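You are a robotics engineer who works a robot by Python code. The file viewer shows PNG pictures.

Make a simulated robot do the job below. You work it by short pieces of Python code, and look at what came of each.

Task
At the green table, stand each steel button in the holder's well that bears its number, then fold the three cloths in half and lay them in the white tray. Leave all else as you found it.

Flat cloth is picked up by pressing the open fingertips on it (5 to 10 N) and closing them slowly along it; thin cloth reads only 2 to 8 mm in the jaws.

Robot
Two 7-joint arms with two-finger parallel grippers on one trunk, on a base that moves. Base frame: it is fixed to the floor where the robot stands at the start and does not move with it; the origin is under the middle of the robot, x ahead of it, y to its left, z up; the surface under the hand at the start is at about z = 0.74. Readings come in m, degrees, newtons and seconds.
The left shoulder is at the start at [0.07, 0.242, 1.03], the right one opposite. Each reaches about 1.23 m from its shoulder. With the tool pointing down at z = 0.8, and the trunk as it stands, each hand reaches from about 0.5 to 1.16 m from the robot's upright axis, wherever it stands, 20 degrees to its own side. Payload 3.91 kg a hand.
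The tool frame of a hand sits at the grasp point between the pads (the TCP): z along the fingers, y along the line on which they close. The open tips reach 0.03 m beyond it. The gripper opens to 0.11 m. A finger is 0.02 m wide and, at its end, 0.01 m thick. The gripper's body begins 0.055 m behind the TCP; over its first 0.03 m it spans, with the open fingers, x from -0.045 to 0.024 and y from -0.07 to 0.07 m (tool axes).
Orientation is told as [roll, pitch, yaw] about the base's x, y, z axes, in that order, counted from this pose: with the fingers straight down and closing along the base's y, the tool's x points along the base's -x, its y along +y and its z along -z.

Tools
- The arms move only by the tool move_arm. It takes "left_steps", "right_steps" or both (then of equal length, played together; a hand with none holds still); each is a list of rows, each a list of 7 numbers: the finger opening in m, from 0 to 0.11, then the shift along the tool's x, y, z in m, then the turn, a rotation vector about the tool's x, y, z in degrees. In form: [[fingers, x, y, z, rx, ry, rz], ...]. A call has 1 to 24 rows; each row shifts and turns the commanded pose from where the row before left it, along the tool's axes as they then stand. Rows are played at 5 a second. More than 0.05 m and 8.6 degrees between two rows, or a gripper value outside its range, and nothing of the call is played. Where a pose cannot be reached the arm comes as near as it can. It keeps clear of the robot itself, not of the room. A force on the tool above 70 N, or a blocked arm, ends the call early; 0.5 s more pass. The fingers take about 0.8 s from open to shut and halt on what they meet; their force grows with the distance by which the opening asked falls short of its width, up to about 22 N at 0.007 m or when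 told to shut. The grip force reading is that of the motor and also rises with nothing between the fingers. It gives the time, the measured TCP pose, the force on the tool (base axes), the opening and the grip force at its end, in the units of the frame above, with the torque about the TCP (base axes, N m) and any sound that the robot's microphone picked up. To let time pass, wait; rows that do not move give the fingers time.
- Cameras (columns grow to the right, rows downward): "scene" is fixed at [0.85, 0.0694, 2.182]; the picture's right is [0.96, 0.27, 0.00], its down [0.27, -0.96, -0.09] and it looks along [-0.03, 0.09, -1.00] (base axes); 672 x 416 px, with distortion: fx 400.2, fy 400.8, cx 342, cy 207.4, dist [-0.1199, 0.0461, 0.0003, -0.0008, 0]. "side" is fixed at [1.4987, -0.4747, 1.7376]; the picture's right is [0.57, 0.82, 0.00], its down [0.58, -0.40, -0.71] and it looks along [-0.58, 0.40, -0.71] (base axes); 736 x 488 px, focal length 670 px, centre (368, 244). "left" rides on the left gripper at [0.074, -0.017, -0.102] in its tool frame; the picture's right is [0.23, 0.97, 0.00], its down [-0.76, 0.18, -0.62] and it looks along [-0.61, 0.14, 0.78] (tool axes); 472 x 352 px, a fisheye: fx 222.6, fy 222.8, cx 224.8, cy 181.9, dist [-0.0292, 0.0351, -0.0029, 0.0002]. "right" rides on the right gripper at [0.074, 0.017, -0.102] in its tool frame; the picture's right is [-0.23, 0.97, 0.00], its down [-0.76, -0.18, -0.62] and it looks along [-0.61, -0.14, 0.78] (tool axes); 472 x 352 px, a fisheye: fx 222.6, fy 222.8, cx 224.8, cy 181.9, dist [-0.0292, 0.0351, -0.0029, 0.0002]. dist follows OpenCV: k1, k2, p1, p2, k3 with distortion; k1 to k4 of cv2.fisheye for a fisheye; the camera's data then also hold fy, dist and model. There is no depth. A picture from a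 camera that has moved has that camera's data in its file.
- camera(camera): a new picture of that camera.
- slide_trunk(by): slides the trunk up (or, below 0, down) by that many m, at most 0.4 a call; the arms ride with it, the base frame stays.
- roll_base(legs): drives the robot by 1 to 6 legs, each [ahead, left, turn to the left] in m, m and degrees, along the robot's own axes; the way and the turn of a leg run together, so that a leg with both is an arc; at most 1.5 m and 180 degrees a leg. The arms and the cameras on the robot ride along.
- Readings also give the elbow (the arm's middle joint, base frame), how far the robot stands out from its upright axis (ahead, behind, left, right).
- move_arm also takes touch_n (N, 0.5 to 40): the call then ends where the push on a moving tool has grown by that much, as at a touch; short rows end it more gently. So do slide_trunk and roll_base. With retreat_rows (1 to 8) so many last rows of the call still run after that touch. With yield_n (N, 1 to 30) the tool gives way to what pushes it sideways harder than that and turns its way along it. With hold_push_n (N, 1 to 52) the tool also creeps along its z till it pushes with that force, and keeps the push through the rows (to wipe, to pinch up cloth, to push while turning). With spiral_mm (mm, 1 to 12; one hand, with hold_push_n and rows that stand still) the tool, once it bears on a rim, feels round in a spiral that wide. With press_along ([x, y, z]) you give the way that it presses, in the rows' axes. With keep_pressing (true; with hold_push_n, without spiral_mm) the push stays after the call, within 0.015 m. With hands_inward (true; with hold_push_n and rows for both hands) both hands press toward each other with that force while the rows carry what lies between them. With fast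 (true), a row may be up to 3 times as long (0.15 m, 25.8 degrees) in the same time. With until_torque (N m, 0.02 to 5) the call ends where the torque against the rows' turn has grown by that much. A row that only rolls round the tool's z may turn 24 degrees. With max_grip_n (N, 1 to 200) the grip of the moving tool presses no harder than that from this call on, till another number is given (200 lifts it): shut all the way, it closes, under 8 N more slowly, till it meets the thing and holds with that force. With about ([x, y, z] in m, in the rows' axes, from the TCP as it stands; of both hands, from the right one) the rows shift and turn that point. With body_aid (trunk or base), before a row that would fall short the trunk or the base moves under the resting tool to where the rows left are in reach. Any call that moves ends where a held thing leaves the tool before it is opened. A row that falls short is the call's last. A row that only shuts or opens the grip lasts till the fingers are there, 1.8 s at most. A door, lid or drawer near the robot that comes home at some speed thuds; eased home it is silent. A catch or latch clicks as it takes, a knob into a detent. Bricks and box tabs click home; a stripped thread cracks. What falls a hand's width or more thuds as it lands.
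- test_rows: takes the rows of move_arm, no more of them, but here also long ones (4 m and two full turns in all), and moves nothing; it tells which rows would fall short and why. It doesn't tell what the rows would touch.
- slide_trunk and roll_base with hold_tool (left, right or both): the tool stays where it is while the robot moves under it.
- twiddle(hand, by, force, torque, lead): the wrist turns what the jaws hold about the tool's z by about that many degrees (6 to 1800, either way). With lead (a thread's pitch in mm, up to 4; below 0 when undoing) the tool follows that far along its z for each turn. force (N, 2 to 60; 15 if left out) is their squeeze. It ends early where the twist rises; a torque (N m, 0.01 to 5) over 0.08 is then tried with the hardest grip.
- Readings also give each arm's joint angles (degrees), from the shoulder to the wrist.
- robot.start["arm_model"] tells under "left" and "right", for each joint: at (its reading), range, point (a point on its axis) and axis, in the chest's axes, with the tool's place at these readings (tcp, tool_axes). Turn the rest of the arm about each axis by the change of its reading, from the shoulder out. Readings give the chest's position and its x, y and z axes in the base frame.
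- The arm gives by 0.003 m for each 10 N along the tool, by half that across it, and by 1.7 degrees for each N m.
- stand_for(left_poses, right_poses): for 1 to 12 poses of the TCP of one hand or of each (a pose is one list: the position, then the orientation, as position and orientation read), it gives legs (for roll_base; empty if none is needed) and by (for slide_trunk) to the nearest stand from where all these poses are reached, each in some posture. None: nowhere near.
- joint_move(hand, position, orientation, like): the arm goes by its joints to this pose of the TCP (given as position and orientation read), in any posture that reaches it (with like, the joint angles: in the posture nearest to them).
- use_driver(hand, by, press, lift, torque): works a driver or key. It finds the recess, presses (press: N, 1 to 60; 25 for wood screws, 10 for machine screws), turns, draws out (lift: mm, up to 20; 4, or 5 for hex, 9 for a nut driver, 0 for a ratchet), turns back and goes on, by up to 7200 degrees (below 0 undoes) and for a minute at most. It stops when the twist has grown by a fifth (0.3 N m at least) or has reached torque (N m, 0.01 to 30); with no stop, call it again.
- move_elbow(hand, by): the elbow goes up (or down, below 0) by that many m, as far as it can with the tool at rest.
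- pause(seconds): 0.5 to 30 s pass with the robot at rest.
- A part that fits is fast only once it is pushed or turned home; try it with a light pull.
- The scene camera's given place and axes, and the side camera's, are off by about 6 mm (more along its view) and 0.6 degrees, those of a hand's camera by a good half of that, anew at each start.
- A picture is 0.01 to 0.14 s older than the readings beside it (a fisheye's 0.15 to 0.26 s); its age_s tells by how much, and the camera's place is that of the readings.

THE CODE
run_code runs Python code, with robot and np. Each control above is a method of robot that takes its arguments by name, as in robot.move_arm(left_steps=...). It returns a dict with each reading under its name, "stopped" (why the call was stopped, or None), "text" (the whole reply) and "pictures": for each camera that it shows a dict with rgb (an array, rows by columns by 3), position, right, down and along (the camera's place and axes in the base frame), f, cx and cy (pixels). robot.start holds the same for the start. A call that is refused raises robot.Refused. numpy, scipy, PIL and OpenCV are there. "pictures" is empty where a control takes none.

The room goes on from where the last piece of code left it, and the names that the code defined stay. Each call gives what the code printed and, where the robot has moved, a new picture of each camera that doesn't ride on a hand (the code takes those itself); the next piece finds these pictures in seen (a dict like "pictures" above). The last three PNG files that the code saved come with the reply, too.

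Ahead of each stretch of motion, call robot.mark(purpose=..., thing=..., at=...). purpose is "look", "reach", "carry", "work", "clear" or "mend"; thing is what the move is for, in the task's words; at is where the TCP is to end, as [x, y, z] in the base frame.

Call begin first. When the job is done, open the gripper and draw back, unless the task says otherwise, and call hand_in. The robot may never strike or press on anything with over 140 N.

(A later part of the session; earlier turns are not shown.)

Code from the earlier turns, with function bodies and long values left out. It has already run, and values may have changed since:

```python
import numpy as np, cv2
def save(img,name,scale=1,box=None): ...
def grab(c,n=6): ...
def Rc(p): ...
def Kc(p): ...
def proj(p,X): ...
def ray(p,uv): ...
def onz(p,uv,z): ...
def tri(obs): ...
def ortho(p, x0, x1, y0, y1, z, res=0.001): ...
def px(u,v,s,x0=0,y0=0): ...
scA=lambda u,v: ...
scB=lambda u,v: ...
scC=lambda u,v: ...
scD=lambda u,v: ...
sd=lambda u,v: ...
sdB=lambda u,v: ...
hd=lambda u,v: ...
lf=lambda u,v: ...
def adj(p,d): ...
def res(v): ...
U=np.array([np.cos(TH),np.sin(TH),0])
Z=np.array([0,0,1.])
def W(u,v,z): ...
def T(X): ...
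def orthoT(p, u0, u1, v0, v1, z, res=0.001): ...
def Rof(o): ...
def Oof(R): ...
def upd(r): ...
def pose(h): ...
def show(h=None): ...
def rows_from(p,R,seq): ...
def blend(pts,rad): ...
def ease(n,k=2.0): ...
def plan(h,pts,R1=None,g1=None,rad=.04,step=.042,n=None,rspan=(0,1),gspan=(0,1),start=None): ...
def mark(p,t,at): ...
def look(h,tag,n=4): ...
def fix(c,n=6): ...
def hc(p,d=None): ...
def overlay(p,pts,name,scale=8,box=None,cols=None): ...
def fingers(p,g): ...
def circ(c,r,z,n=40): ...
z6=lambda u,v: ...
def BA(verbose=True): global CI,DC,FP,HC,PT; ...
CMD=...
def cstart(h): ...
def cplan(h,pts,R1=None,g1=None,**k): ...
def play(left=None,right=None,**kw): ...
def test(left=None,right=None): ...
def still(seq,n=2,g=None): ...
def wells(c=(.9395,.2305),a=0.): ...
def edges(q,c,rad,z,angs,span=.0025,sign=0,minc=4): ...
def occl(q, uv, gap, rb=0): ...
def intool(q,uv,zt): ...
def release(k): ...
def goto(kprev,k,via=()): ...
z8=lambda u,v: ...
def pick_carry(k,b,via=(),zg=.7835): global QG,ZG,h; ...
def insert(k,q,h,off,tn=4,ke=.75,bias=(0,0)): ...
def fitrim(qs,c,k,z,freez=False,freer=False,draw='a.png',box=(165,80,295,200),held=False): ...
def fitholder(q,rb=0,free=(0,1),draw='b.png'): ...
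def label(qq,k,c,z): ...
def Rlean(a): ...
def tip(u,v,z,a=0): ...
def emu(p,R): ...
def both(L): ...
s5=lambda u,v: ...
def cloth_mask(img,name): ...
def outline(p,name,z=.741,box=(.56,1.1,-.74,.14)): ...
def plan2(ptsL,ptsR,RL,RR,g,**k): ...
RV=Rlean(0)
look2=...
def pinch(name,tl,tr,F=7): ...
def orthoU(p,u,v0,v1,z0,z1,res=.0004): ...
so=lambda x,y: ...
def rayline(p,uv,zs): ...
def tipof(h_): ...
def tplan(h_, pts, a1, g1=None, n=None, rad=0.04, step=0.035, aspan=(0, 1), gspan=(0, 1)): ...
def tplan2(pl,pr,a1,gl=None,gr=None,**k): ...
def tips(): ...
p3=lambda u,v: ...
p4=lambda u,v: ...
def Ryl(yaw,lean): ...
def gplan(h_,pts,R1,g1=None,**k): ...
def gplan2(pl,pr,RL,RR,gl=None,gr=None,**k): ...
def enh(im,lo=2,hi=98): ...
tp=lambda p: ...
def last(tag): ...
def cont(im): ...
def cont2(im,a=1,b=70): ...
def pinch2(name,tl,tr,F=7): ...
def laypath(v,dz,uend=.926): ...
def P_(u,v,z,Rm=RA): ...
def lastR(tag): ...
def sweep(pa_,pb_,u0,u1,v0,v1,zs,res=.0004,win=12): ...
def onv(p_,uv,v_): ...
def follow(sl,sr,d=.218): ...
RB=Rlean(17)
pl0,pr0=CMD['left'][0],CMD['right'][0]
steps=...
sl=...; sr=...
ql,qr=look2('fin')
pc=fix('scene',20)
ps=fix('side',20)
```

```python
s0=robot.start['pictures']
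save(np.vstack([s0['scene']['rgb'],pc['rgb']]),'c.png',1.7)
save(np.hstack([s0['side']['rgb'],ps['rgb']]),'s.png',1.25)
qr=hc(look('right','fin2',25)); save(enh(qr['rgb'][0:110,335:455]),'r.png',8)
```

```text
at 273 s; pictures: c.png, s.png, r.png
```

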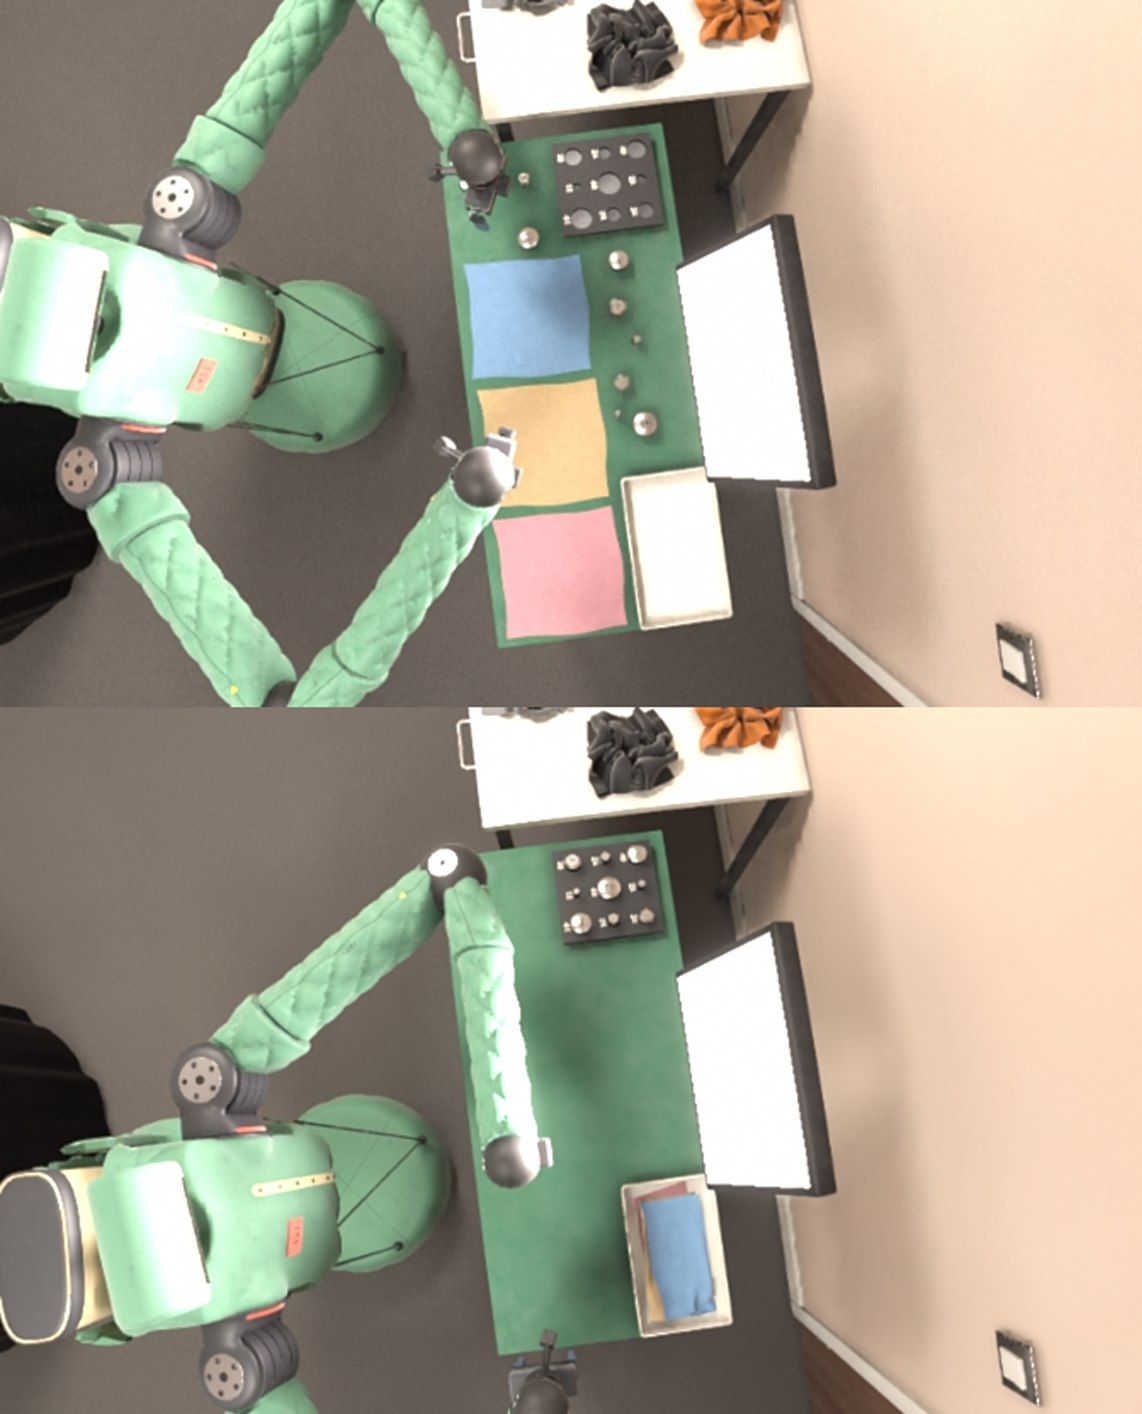

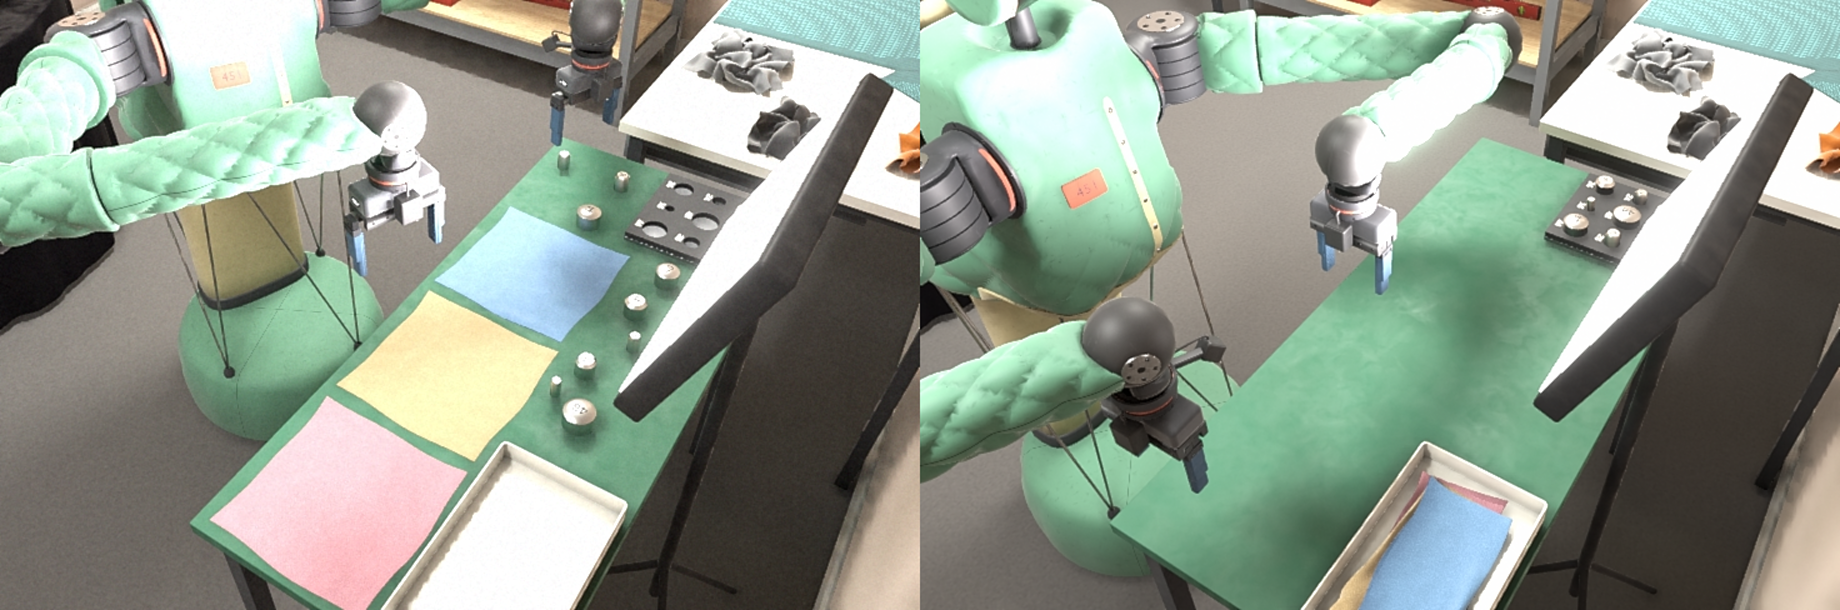

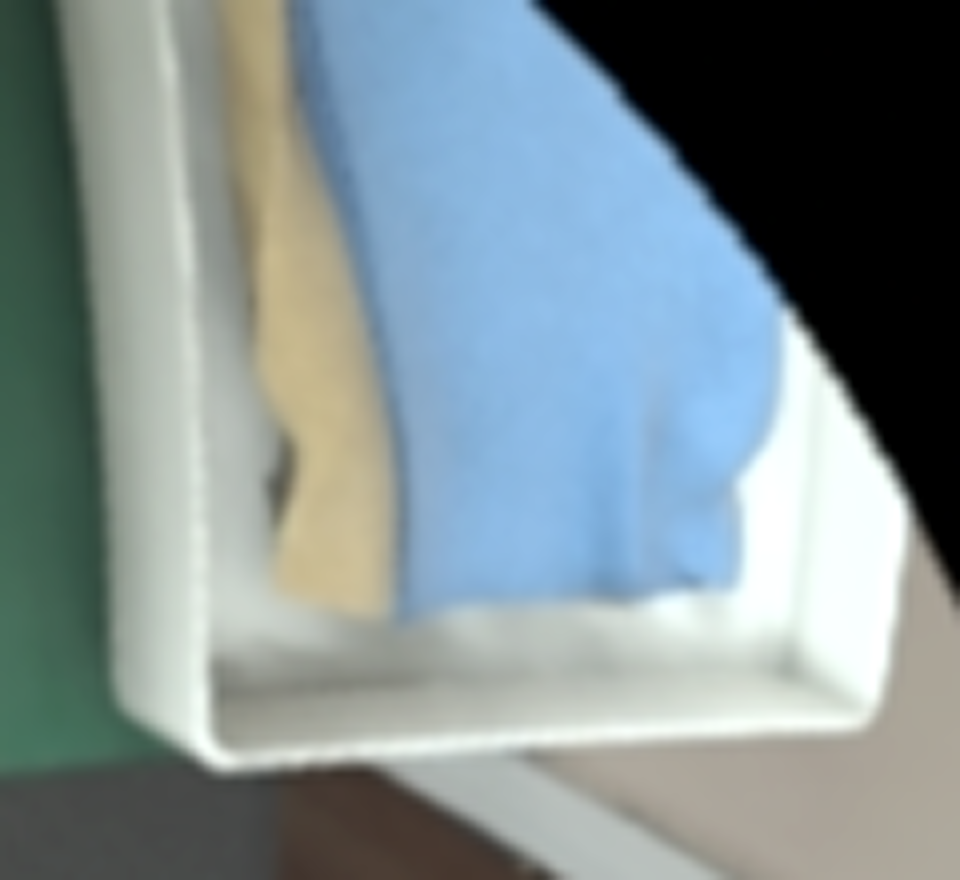

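Request:
hand_in()

```text
Handed in.
```

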